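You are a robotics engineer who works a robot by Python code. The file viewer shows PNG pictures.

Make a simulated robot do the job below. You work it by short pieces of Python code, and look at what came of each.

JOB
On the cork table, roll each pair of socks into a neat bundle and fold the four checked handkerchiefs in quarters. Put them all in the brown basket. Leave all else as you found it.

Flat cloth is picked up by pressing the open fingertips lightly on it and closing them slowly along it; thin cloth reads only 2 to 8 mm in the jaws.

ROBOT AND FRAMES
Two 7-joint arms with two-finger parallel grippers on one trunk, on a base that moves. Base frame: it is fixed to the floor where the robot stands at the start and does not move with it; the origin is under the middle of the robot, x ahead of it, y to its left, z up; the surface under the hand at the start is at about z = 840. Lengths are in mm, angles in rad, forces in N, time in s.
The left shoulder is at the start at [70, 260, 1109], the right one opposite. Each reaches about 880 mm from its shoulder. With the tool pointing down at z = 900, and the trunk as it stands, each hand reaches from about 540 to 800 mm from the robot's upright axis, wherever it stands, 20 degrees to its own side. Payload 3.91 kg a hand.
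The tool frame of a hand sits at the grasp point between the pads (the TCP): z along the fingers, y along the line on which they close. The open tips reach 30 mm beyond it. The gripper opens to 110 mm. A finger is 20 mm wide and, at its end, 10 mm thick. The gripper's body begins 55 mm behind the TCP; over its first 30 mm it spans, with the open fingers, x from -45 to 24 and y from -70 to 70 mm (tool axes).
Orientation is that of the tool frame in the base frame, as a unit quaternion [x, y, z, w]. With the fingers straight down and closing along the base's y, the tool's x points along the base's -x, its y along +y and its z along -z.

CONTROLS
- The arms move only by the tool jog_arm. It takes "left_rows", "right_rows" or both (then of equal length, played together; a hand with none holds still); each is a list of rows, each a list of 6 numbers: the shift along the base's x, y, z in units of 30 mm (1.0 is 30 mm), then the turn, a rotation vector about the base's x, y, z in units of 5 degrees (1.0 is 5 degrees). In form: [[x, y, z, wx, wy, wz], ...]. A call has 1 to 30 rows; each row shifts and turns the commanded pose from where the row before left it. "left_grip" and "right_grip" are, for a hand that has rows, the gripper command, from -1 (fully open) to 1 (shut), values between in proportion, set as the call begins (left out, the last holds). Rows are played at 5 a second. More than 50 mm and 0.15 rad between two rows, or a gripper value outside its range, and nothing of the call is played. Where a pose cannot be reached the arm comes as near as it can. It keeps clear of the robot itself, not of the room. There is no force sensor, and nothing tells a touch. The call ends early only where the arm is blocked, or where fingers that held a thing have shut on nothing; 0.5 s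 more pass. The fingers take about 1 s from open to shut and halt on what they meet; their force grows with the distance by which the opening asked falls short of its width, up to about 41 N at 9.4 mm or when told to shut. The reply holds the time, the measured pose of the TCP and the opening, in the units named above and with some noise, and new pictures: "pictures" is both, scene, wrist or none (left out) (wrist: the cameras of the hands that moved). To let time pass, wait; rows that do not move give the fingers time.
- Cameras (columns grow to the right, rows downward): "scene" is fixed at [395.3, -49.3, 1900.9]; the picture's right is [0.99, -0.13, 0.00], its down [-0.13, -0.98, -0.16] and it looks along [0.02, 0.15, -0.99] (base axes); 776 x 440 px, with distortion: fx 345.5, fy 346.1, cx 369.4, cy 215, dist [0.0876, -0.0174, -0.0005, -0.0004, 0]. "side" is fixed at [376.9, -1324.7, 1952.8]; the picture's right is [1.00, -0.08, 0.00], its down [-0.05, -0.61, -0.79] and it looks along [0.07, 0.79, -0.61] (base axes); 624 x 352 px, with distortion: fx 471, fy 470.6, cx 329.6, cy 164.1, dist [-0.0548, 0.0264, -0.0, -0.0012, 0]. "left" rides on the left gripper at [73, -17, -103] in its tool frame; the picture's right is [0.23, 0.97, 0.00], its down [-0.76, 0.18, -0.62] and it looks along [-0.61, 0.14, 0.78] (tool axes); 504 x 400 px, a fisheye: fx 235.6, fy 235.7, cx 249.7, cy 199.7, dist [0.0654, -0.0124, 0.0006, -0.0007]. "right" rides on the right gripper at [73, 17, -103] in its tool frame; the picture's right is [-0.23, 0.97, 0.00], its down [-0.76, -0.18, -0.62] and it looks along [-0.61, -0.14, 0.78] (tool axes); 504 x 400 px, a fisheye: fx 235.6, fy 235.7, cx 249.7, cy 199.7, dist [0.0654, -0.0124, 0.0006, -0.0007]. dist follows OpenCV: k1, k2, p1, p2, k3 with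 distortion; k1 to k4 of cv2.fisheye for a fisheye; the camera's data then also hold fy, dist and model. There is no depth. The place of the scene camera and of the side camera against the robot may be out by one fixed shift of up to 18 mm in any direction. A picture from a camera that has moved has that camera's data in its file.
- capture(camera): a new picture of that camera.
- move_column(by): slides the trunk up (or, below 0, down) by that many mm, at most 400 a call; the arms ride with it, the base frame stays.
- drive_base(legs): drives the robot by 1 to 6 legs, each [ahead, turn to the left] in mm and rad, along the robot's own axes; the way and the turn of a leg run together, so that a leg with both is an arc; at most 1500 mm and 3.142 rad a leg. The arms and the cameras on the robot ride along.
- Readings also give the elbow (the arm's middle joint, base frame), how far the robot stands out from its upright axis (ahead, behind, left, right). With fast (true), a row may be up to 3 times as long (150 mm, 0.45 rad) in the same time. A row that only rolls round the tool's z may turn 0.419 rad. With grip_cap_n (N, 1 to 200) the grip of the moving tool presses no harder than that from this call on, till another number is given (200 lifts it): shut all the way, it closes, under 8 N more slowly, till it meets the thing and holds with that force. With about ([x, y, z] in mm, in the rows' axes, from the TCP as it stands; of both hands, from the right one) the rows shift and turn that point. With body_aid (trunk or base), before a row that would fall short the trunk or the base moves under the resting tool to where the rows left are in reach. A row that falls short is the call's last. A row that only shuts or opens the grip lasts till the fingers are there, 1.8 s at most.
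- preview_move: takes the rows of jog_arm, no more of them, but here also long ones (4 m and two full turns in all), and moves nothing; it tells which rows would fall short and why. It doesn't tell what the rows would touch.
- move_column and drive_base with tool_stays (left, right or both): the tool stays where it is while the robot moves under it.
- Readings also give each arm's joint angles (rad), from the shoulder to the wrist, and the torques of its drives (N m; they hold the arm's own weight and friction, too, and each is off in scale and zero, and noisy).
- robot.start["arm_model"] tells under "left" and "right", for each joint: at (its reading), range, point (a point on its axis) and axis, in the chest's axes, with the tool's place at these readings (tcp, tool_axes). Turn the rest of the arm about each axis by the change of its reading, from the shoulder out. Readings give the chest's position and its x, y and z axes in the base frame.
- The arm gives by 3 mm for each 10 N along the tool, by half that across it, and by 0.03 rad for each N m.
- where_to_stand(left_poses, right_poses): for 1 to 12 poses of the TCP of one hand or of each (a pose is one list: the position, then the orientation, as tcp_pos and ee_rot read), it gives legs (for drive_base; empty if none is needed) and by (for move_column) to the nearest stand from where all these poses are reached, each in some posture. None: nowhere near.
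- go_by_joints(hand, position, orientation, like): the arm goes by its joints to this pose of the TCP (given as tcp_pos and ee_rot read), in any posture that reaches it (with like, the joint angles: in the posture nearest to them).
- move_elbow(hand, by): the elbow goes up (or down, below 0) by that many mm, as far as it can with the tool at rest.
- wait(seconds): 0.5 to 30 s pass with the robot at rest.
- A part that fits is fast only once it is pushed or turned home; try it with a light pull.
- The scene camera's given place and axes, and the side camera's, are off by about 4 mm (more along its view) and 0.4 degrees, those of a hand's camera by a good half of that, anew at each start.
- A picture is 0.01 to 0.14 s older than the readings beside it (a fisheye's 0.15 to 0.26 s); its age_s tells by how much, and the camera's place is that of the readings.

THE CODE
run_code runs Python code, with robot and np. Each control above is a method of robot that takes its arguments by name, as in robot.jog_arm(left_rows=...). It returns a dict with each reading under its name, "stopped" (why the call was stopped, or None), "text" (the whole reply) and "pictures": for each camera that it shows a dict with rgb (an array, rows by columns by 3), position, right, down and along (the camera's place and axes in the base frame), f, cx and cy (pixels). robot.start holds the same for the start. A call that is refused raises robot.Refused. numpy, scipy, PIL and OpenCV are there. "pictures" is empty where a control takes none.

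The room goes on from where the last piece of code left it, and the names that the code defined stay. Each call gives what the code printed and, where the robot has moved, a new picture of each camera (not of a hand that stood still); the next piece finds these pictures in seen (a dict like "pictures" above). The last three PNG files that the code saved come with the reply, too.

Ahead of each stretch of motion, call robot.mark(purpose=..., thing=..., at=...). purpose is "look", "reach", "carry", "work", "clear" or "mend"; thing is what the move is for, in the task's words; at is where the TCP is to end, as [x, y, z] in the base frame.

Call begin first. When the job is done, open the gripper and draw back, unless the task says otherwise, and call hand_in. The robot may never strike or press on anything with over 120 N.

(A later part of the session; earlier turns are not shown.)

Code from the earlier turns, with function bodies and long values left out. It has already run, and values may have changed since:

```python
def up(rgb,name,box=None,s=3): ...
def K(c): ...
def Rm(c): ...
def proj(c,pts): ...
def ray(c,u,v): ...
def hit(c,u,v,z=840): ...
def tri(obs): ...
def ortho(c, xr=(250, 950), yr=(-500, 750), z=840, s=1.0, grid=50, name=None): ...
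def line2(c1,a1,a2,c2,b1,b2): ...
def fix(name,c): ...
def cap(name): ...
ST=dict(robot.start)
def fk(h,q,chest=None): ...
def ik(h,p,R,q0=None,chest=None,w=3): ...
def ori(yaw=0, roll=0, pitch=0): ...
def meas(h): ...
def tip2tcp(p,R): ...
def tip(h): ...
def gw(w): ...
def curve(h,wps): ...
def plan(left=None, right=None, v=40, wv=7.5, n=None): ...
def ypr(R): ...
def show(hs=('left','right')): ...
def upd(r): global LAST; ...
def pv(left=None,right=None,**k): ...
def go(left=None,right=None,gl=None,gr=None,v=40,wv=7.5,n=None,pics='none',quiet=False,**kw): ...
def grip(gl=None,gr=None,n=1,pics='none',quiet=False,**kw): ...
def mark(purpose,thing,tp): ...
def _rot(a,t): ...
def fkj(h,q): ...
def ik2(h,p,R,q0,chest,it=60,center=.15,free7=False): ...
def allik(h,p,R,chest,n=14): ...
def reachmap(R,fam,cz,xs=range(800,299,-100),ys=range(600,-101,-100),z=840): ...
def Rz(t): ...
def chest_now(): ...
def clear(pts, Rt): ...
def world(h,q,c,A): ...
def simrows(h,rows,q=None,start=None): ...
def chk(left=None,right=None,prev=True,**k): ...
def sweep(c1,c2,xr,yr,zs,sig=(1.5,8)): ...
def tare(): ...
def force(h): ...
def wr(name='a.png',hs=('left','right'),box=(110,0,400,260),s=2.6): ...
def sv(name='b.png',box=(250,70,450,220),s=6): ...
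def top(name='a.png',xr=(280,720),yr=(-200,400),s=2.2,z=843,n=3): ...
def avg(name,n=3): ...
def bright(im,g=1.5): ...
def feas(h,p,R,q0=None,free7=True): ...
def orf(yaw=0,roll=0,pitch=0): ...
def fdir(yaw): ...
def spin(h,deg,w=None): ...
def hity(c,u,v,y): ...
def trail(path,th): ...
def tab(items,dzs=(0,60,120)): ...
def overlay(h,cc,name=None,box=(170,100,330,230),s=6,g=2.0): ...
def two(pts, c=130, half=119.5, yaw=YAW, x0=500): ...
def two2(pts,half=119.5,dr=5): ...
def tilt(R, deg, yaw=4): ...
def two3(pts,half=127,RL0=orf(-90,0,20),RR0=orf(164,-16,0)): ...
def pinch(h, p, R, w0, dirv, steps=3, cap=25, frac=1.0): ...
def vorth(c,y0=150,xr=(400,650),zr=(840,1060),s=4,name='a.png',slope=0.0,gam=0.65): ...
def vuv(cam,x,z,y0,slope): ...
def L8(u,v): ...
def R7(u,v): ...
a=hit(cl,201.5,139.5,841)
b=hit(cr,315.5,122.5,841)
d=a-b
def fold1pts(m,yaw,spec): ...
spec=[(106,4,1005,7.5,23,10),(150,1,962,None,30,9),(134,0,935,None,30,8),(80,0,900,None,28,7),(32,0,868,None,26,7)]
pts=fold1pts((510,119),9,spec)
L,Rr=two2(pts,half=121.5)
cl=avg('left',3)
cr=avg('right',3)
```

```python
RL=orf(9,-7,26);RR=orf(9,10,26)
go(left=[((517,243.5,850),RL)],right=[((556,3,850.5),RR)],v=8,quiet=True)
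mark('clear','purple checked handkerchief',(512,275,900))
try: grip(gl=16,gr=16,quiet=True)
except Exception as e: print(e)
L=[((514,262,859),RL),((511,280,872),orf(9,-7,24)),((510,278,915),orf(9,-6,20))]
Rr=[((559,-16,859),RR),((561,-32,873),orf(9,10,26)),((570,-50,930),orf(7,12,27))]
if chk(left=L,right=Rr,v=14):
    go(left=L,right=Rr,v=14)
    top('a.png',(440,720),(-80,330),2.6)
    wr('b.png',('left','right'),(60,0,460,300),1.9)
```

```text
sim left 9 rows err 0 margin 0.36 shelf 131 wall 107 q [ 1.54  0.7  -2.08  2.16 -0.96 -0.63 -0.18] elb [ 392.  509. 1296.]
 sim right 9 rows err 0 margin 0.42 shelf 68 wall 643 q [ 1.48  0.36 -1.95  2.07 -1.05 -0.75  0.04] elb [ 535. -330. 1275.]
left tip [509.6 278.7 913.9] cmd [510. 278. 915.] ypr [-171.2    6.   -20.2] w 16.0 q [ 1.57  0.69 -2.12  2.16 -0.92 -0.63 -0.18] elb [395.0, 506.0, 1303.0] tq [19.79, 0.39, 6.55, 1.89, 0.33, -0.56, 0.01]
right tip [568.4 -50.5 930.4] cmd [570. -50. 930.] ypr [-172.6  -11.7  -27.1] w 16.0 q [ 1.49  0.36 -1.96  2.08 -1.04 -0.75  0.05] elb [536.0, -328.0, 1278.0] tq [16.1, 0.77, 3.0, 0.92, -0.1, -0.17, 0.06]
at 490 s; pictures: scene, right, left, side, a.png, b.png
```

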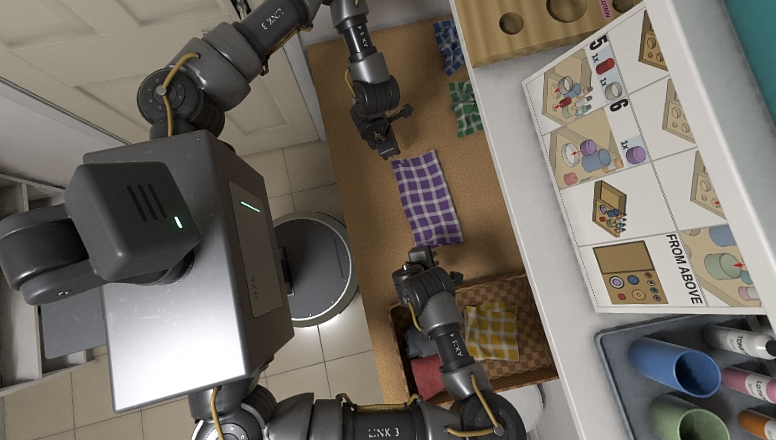

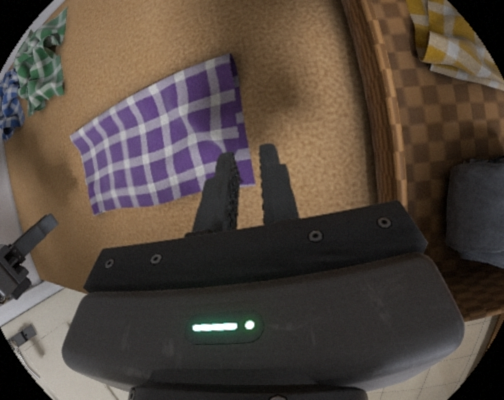

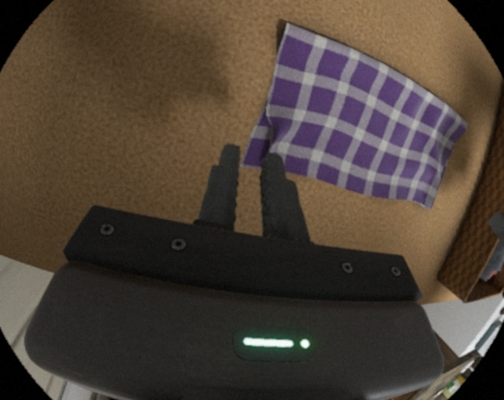

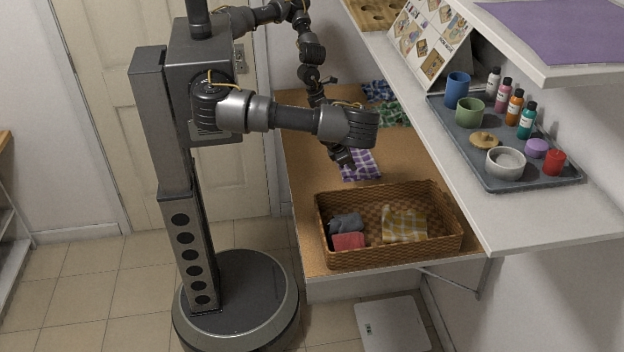

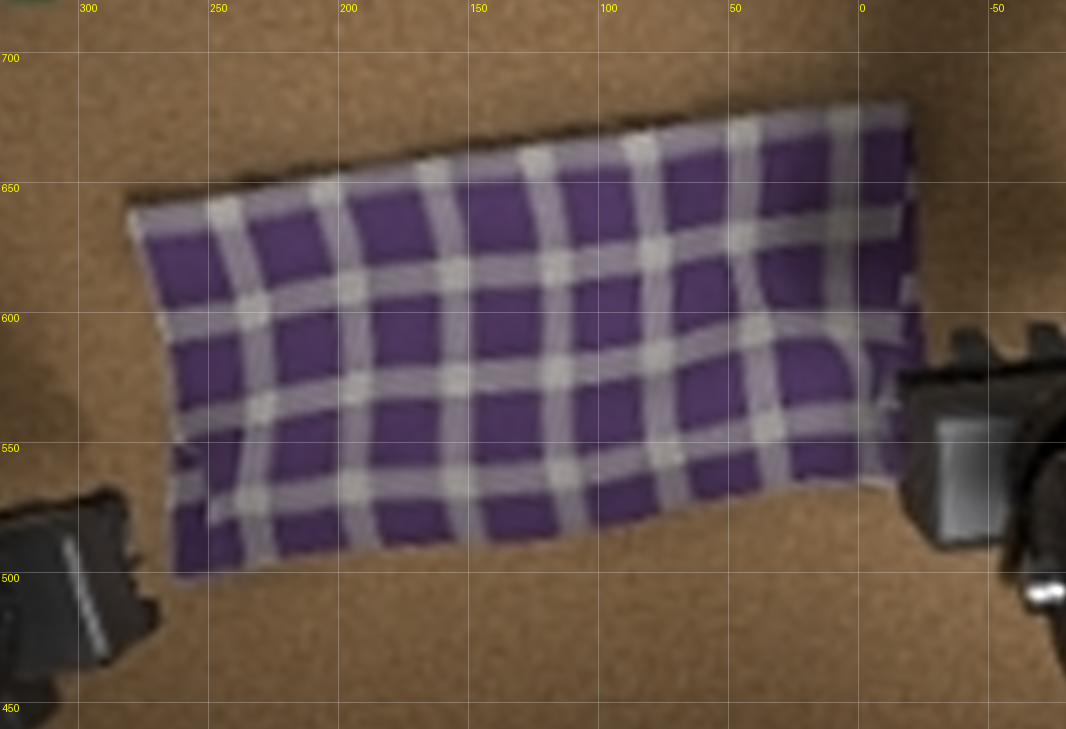

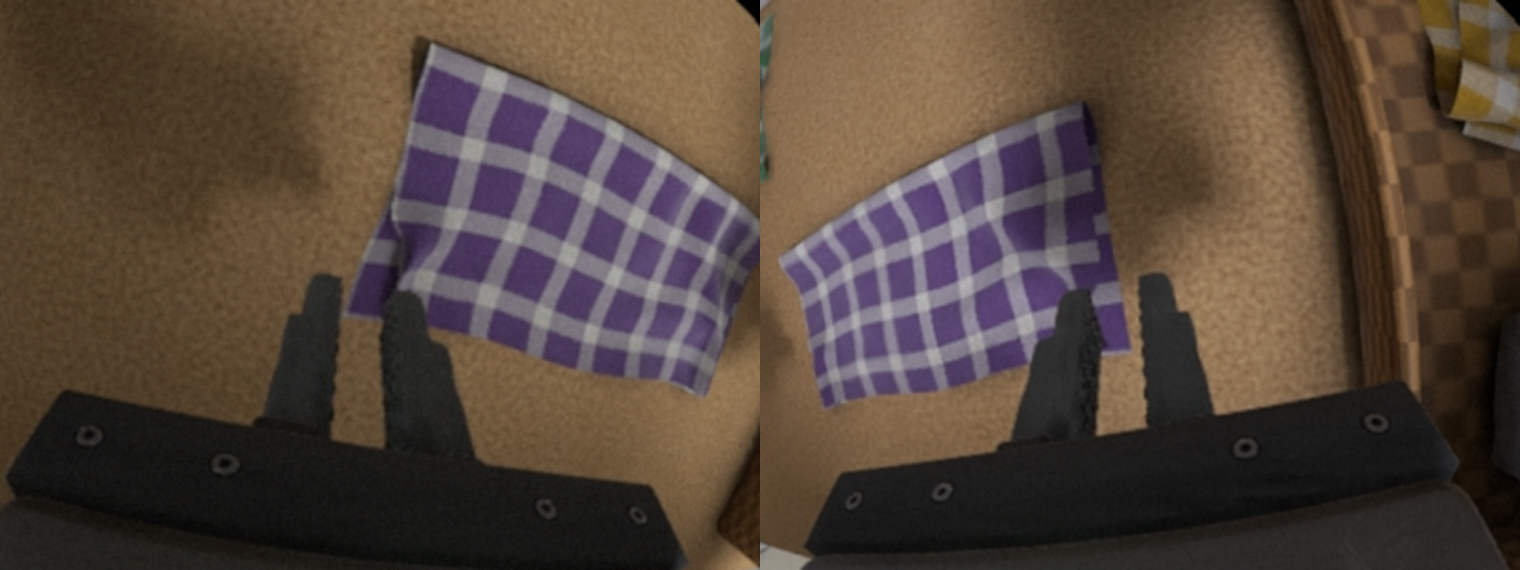

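```python
RV=orf(5,2.5,0)
L=[((560,150,915),orf(7,-2,10)),((600,20,895),orf(5,2,2)),((606,-2,872),RV)]
Rr=[((585,-90,970),orf(3,15,28)),((595,-145,985),orf(0,16,28))]
if chk(left=L,right=Rr,v=30):
    mark('reach','purple checked handkerchief',(606,-2,838.5))
    go(left=L,right=Rr,gl=42,v=30)
    cl=avg('left',3);ortho(cl,(510,710),(-80,110),842,5,name='a.png')
    wr('b.png',('left','right'),(60,0,460,300),1.9)
```

```text
Traceback (most recent call last):
  File "code190", line 4, in <module>
    if chk(left=L,right=Rr,v=30):
       ~~~^^^^^^^^^^^^^^^^^^^^^^
  File "code11", line 11, in chk
    o=plan(left,right,**k);ok=True
  File "code4", line 57, in plan
    d=np.maximum(d,np.linalg.norm(np.diff(T,axis=0),axis=1)/v)
ValueError: operands could not be broadcast together with shapes (3,) (2,)
at 490 s; pictures: none, as the robot has not moved
```

```python
Rr=[((583,-90,968),orf(3,15,28)),((593,-135,983),orf(1,16,28)),((595,-145,985),orf(0,16,28))]
if chk(left=L,right=Rr,v=30):
    mark('reach','purple checked handkerchief',(606,-2,838.5))
    go(left=L,right=Rr,gl=42,v=30)
    cl=avg('left',3);ortho(cl,(510,710),(-80,110),842,5,name='a.png')
    wr('b.png',('left','right'),(60,0,460,300),1.9)
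```

```text
sim left 12 rows err 0 margin 0.10 shelf 35 wall 136 q [ 1.46 -0.3  -2.11  0.93 -1.14  0.19 -0.28] elb [ 472.  155. 1266.]
 sim right 12 rows err 0 margin 0.29 shelf 68 wall 697 q [ 1.61  0.68 -1.95  2.22 -0.97 -0.68 -0.02] elb [ 499. -442. 1319.]
left tip [606.1  -1.3 870.9] cmd [606.  -2. 872.] ypr [-175.    -2.4    0. ] w 41.9 q [ 1.45 -0.3  -2.09  0.92 -1.15  0.18 -0.3 ] elb [471.0, 155.0, 1263.0] tq [23.97, -0.95, 5.44, -0.84, -0.13, -0.28, 0.04]
right tip [ 593.7 -144.6  985.2] cmd [ 595. -145.  985.] ypr [-179.6  -15.8  -28.1] w 16.0 q [ 1.58  0.68 -1.91  2.22 -1.   -0.69 -0.02] elb [497.0, -444.0, 1313.0] tq [14.91, 1.46, 2.95, 0.9, 0.17, -0.27, 0.0]
at 493 s; pictures: scene, right, left, side, a.png, b.png
```

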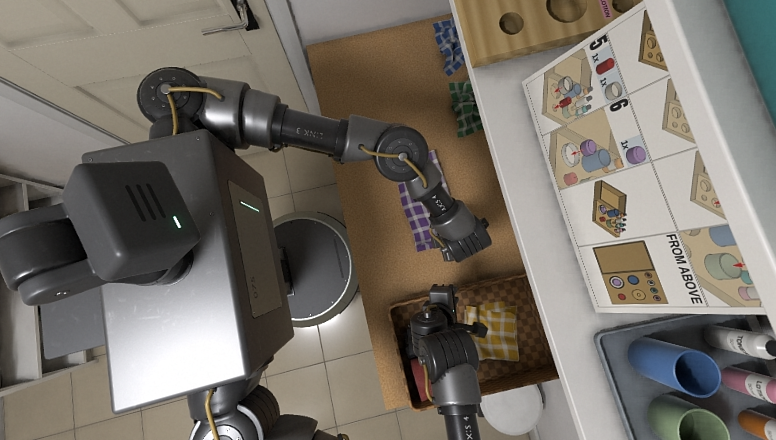

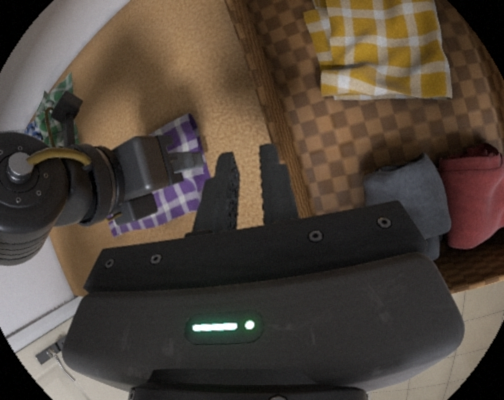

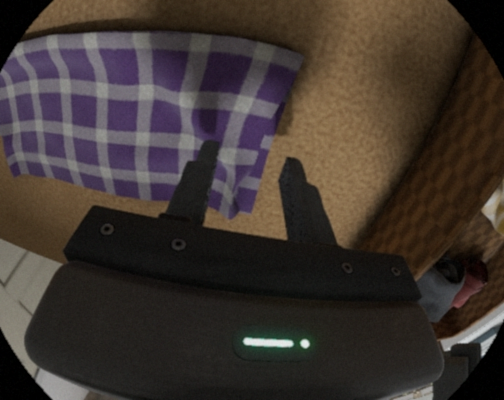

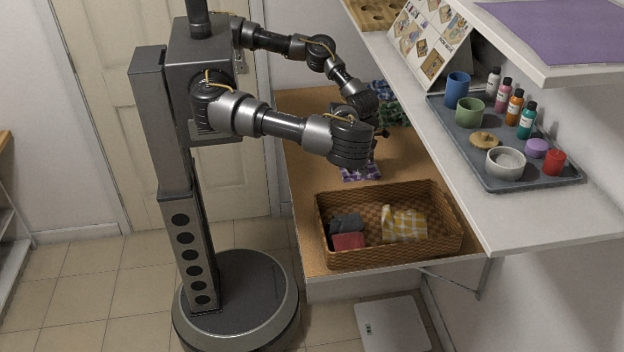

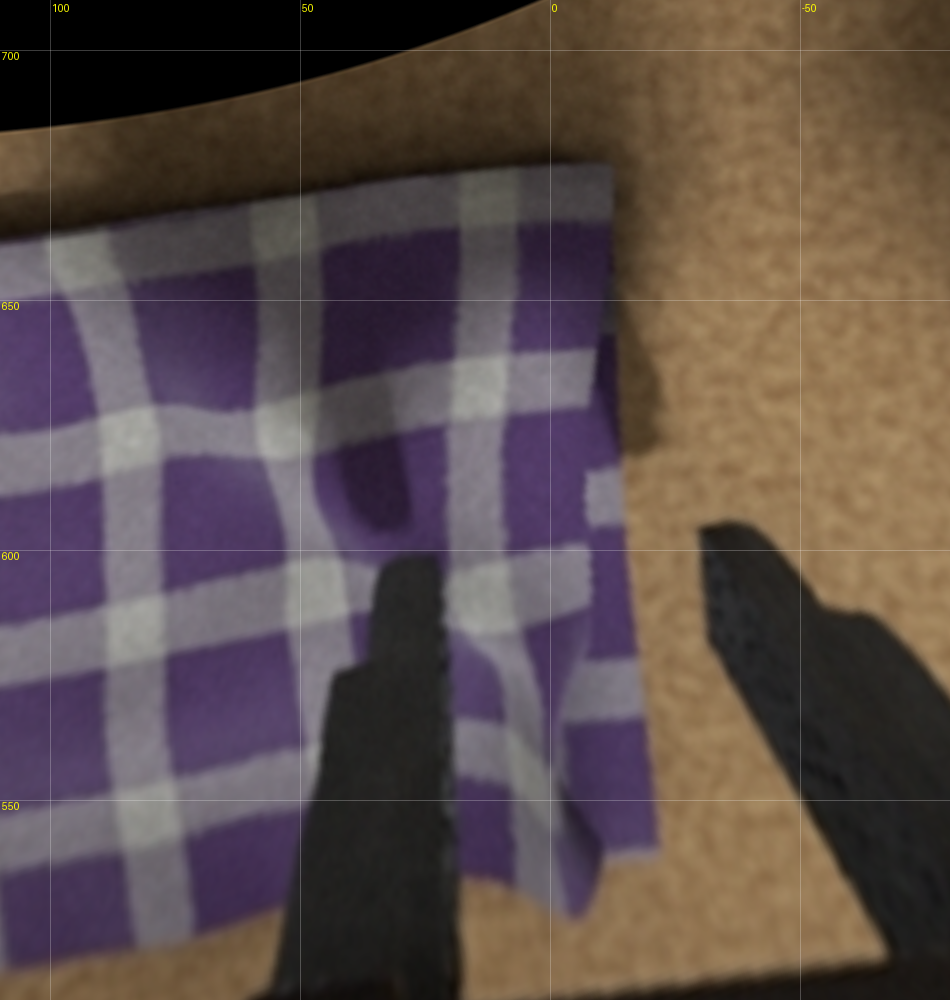

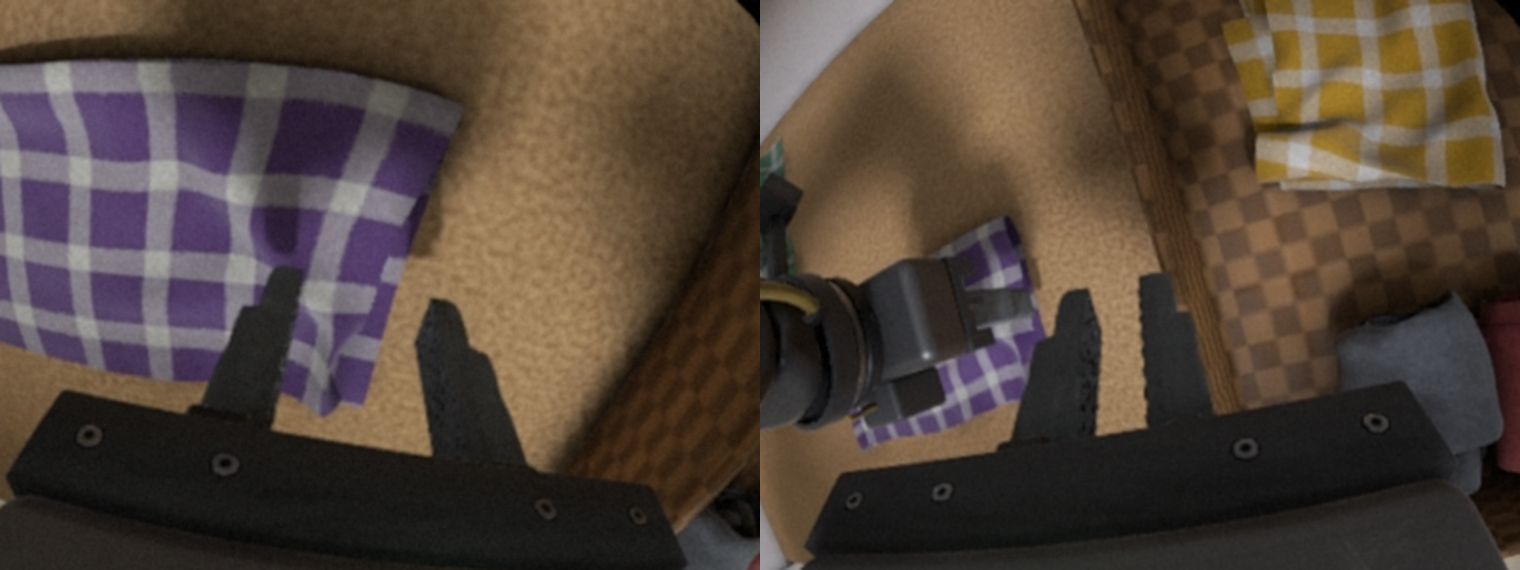

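```python
p=(603,2,838.5)
go(left=[((603,2,852),RV),(p,RV)],v=12)
q=pinch('left',p,RV,42,(-0.087,0.996))
print(q)
wr('a.png',('left','right'),(120,20,380,260),2.9)
sv('b.png',(300,120,420,200),8)
```

```text
left tip [603.1   2.3 840.4] cmd [603.    2.  838.5] ypr [-1.75e+02 -2.20e+00 -1.00e-01] w 41.9 q [ 1.39 -0.31 -2.13  0.86 -1.11  0.16 -0.33] elb [466.0, 153.0, 1240.0] tq [20.36, -0.99, 4.38, -0.22, 0.1, -0.32, 0.0]
left tip [601.5  20.7 840.7] cmd [601.2  22.9 838.5] ypr [-175.3   -2.2    0. ] w 3.8 q [ 1.4  -0.25 -2.11  0.95 -1.1   0.13 -0.32] elb [473.0, 175.0, 1244.0] tq [19.81, 1.07, 2.88, -0.88, -1.05, -0.32, 0.01]
[601.173  22.916 838.5  ]
at 497 s; pictures: scene, left, side, a.png, b.png
```

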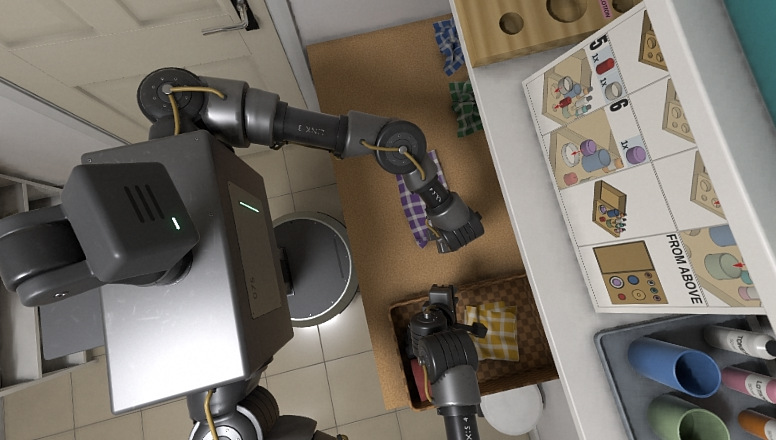

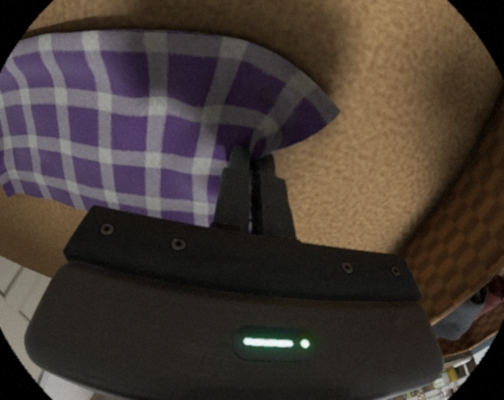

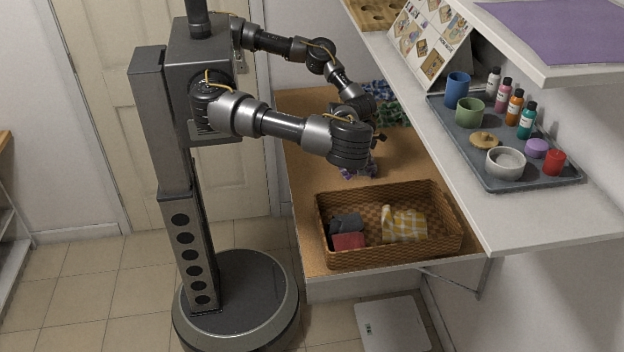

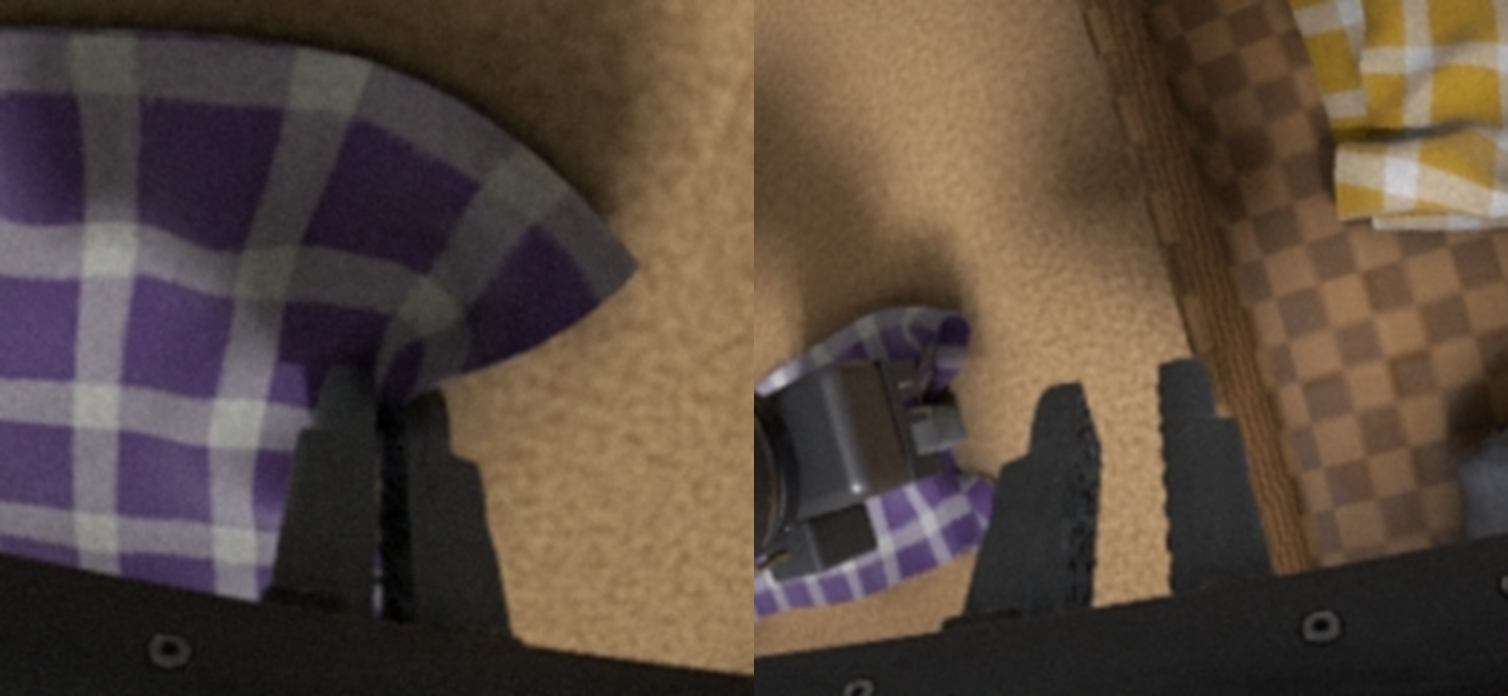

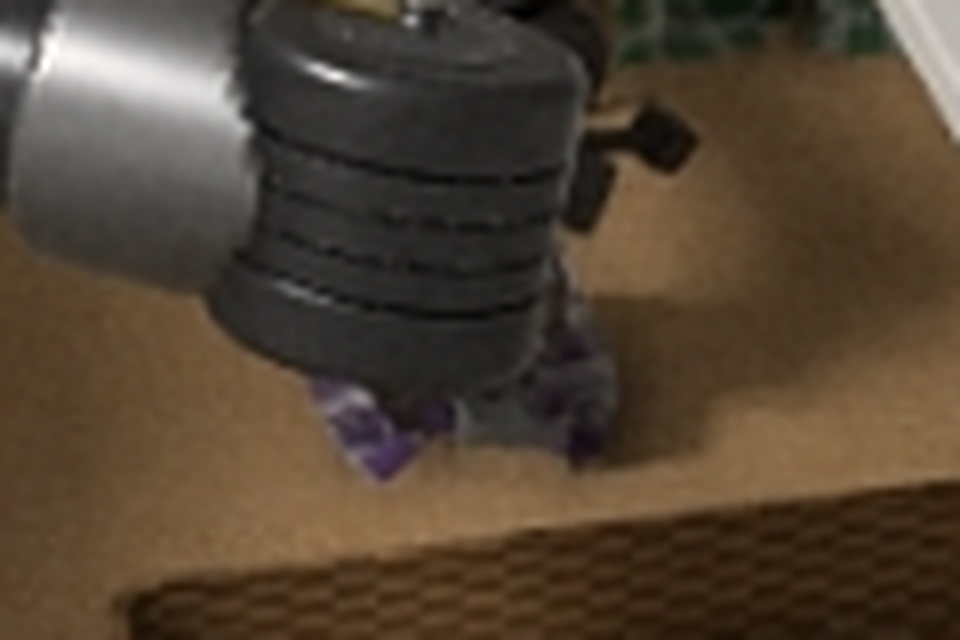

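```python
def f2(p0,d,spec):
    return [((p0[0]+d[0]*a,p0[1]+d[1]*a,z),orf(yw,ro,pi)) for a,z,yw,ro,pi in spec]
d=np.array([-0.155,0.988]);p0=(601,22)
W=f2(p0,d,[(7,875,5,6,1),(35,915,6,7,4),(90,946,6,0,5),(145,936,6,-20,3),(190,900,6,-38,1),(214,868,6,-45,0)])
print(chk(left=W,v=20))
mark('work','purple checked handkerchief',W[-1][0])
go(left=W[:2],v=18)
wr('a.png',('left','right'),(100,20,400,280),2.5)
sv('b.png',(300,110,420,200),8)
```

```text
sim left 17 rows err 0 margin 0.15 shelf 23 wall 98 q [ 1.25  0.76 -1.9   1.47 -0.48  0.42 -0.8 ] elb [ 360.  522. 1219.]
True
left tip [594.9  57.9 914. ] cmd [595.6  56.6 915. ] ypr [-173.9   -6.9   -3.7] w 3.6 q [ 1.57 -0.14 -2.05  1.28 -1.22  0.05 -0.13] elb [487.0, 213.0, 1306.0] tq [23.92, -0.16, 6.2, -0.83, -0.22, -0.22, -0.04]
at 499 s; pictures: scene, left, side, a.png, b.png
```

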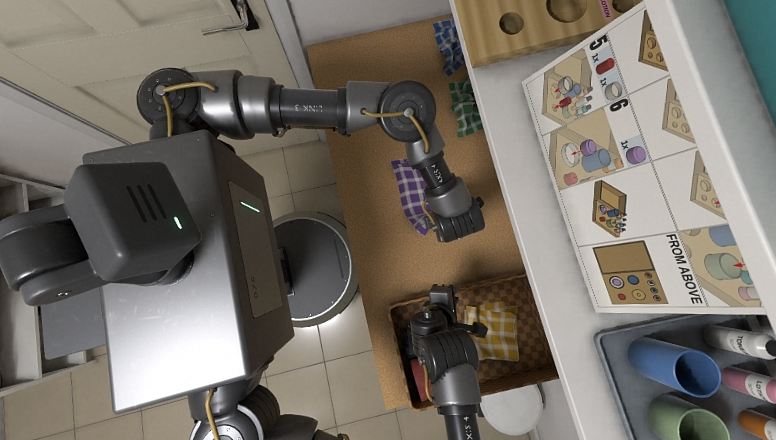

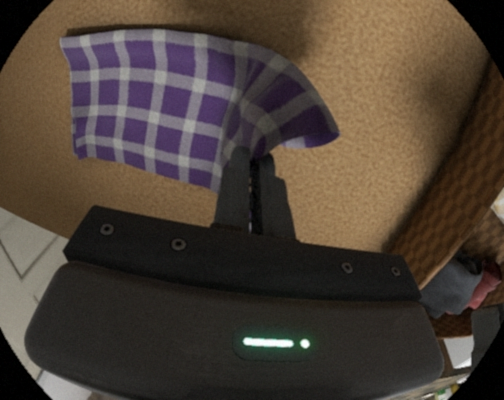

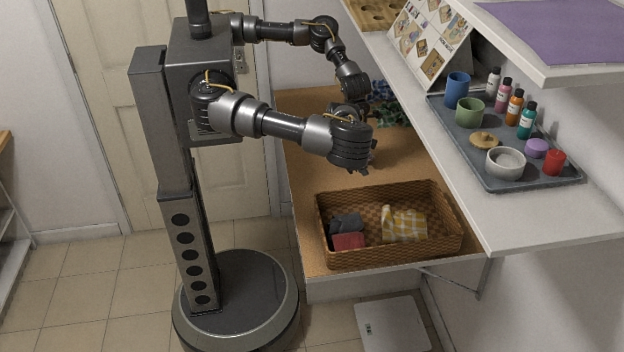

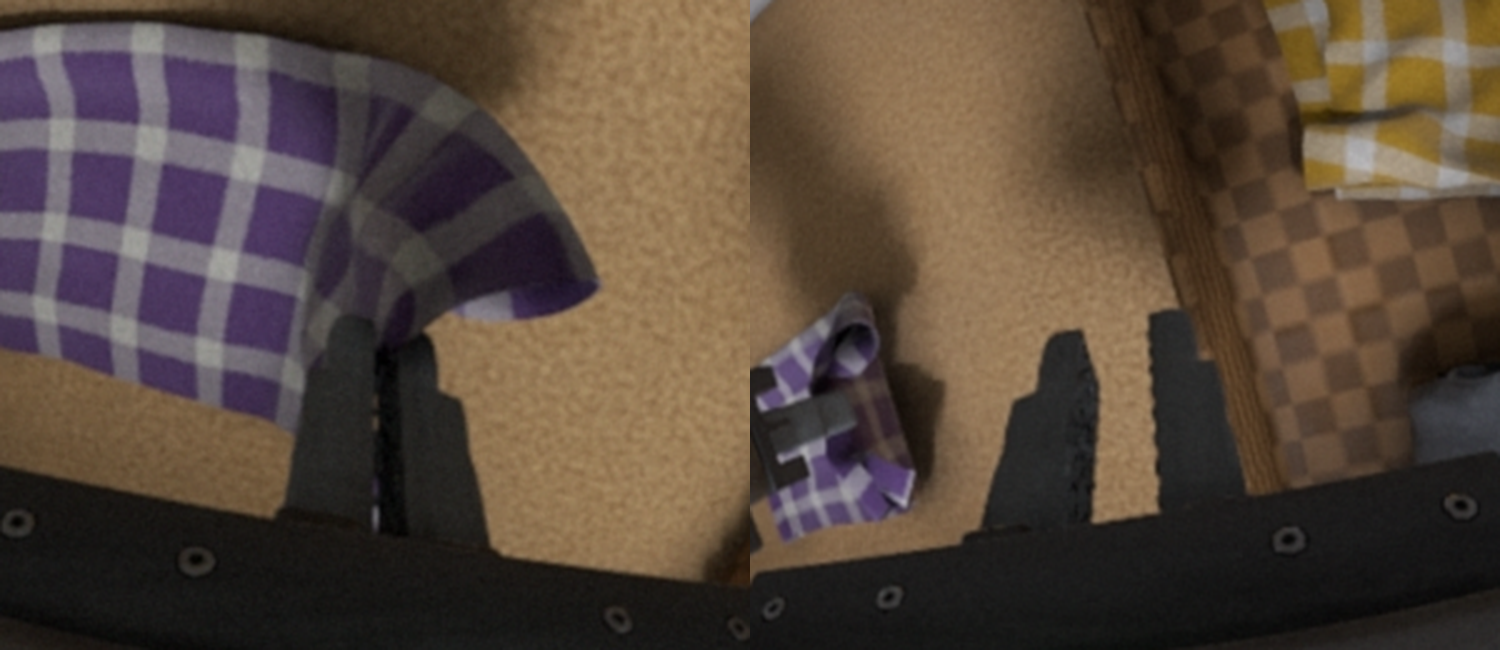

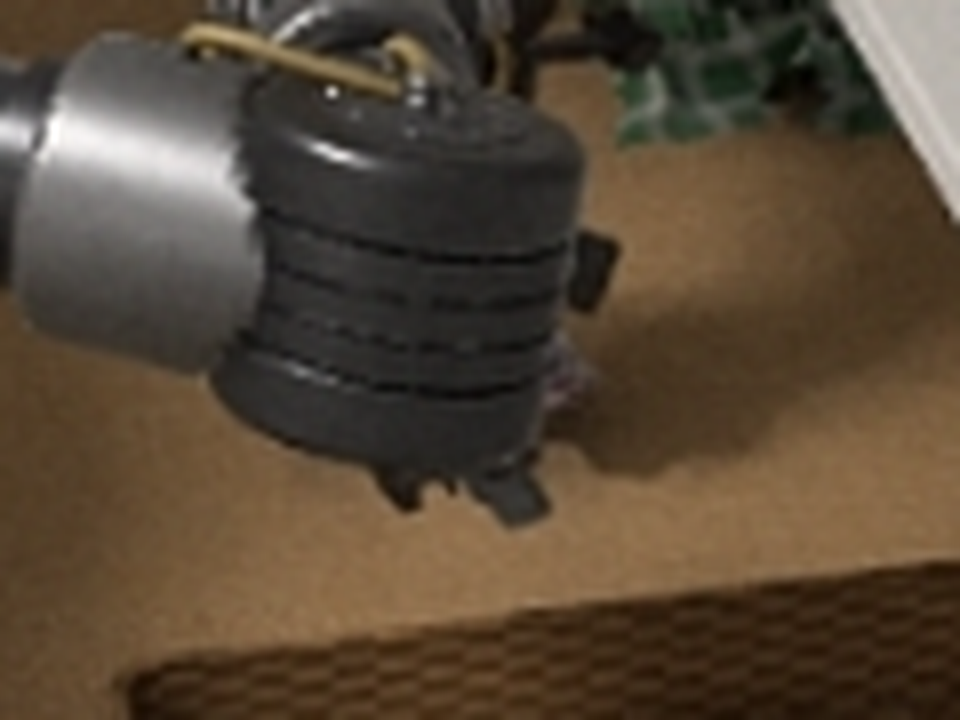

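```python
cr=avg('right',4);up(cr['rgb'],'a.png',(80,120,200,250),8)
```

```text
at 499 s; pictures: a.png
```

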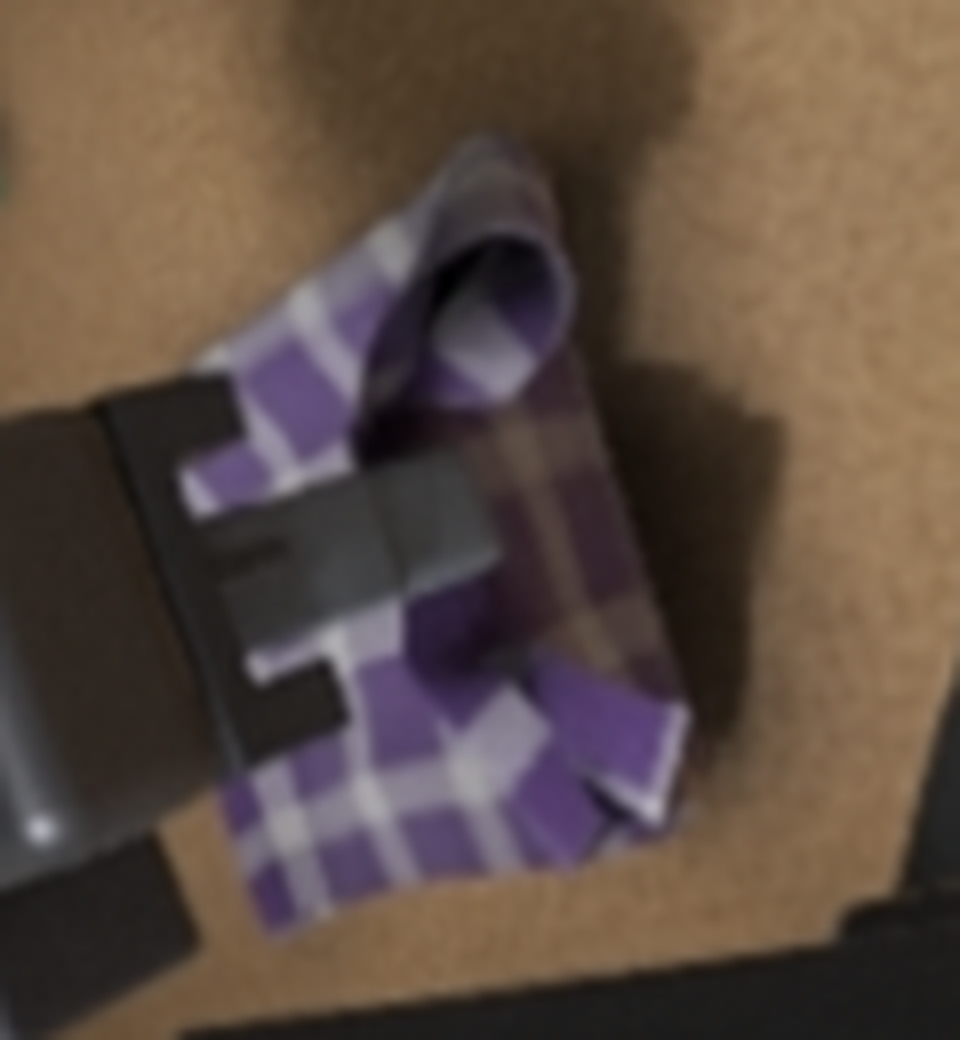

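```python
go(left=W[2:],v=20)
top('a.png',(440,720),(60,330),3.5)
cr=avg('right',4);up(cr['rgb'],'b.png',(60,100,200,250),7)
wr('c.png',('left',),(100,0,420,280),3.2)
```

```text
left tip [567.1 234.2 867.1] cmd [567.8 233.4 868. ] ypr [-174.3   44.9   -0.2] w 3.5 q [ 1.26  0.76 -1.9   1.48 -0.48  0.41 -0.8 ] elb [359.0, 524.0, 1218.0] tq [21.07, 2.37, 7.76, 1.63, 1.03, 0.46, 0.05]
at 503 s; pictures: scene, left, side, a.png, b.png, c.png
```

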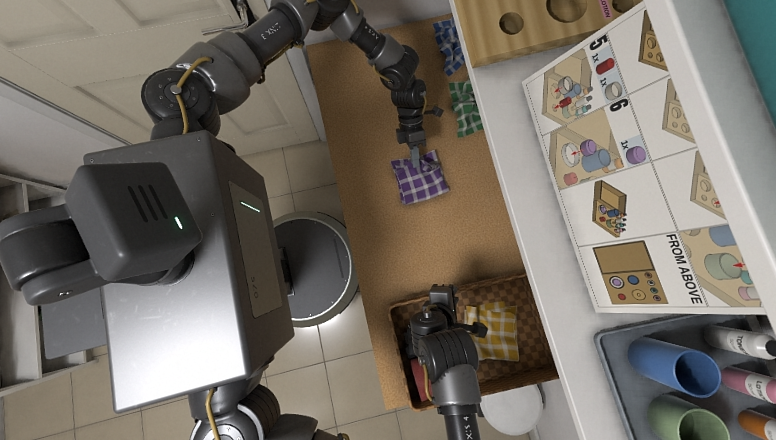

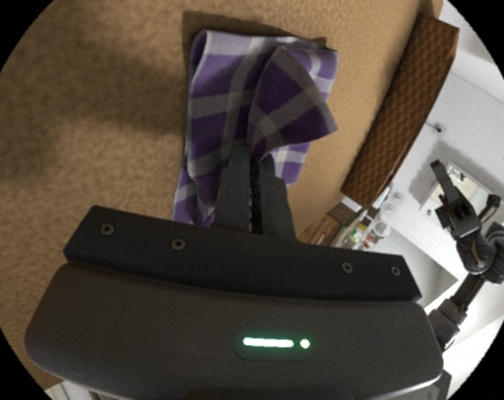

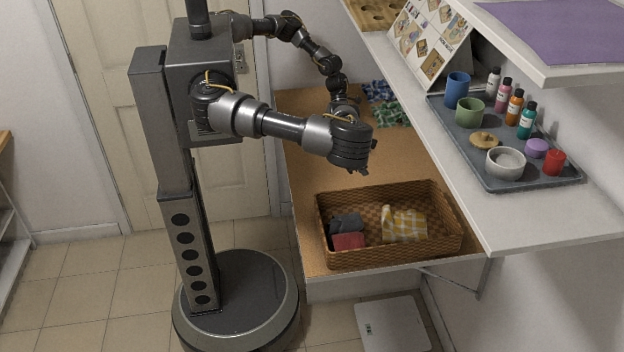

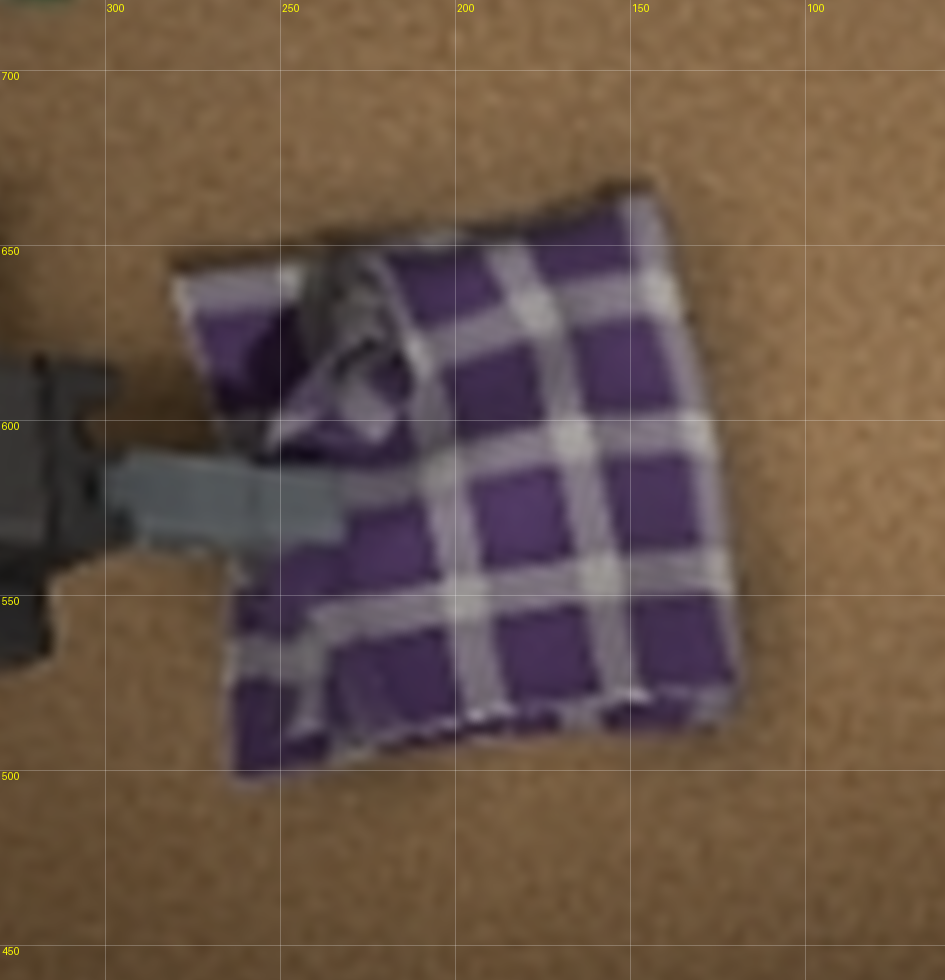

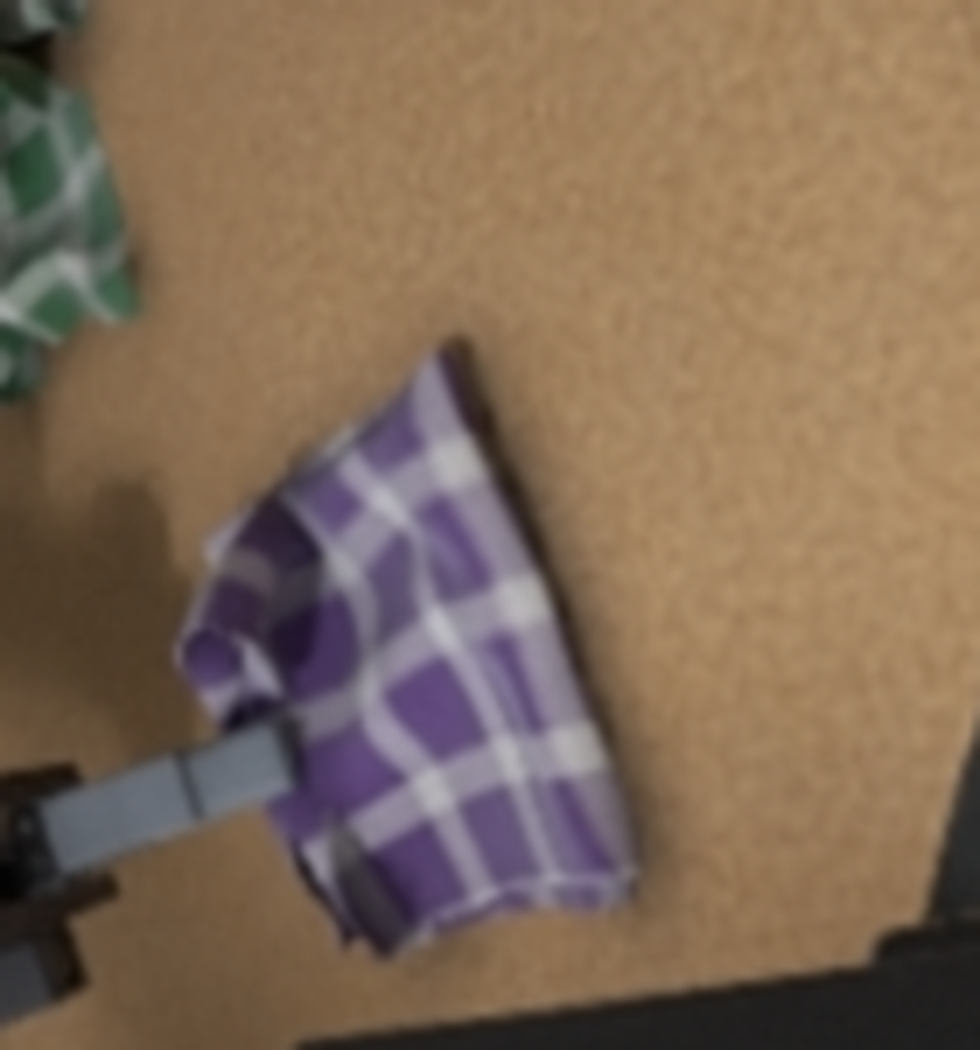

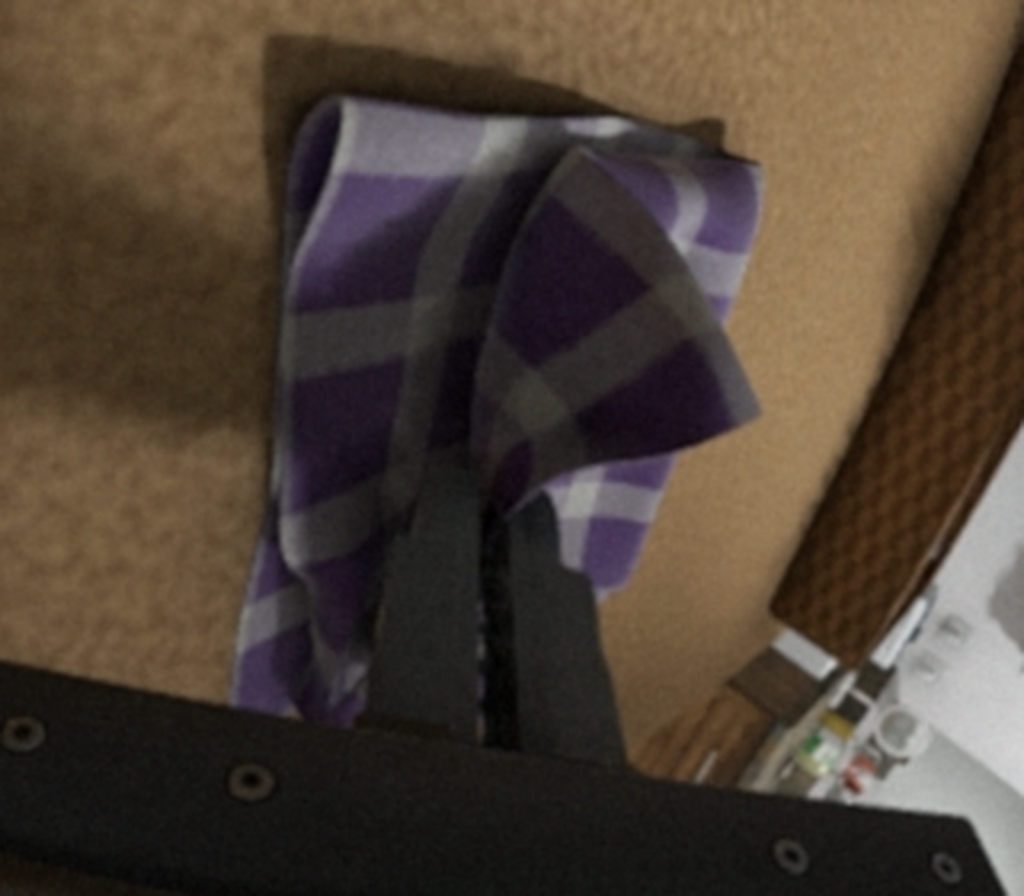

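```python
R5=orf(6,-48,0)
A=[((566,237,860),R5)];B=[((563,262,862),R5),((560,285,862),R5)]
if chk(left=A+B,v=10):
    go(left=A,v=8,quiet=True)
    try: grip(gl=20,quiet=True)
    except Exception as e: print(e)
    mark('clear','purple checked handkerchief',B[-1][0])
    go(left=B,v=10)
    top('a.png',(440,720),(60,330),3.5)
    cr=avg('right',4);up(cr['rgb'],'b.png',(60,100,200,250),7)
    wr('c.png',('left',),(100,0,420,280),3.2)
```

```text
sim left 7 rows err 0 margin 0.66 shelf 141 wall 77 q [ 1.22  0.83 -1.9   1.39 -0.47  0.57 -0.9 ] elb [ 338.  541. 1215.]
left tip [559.8 285.2 861.2] cmd [560. 285. 862.] ypr [-174.    48.     0.3] w 19.5 q [ 1.23  0.83 -1.92  1.38 -0.46  0.58 -0.9 ] elb [339.0, 540.0, 1216.0] tq [20.65, 4.49, 6.94, 0.84, 0.91, 0.49, -0.05]
at 506 s; pictures: scene, left, side, a.png, b.png, c.png
```

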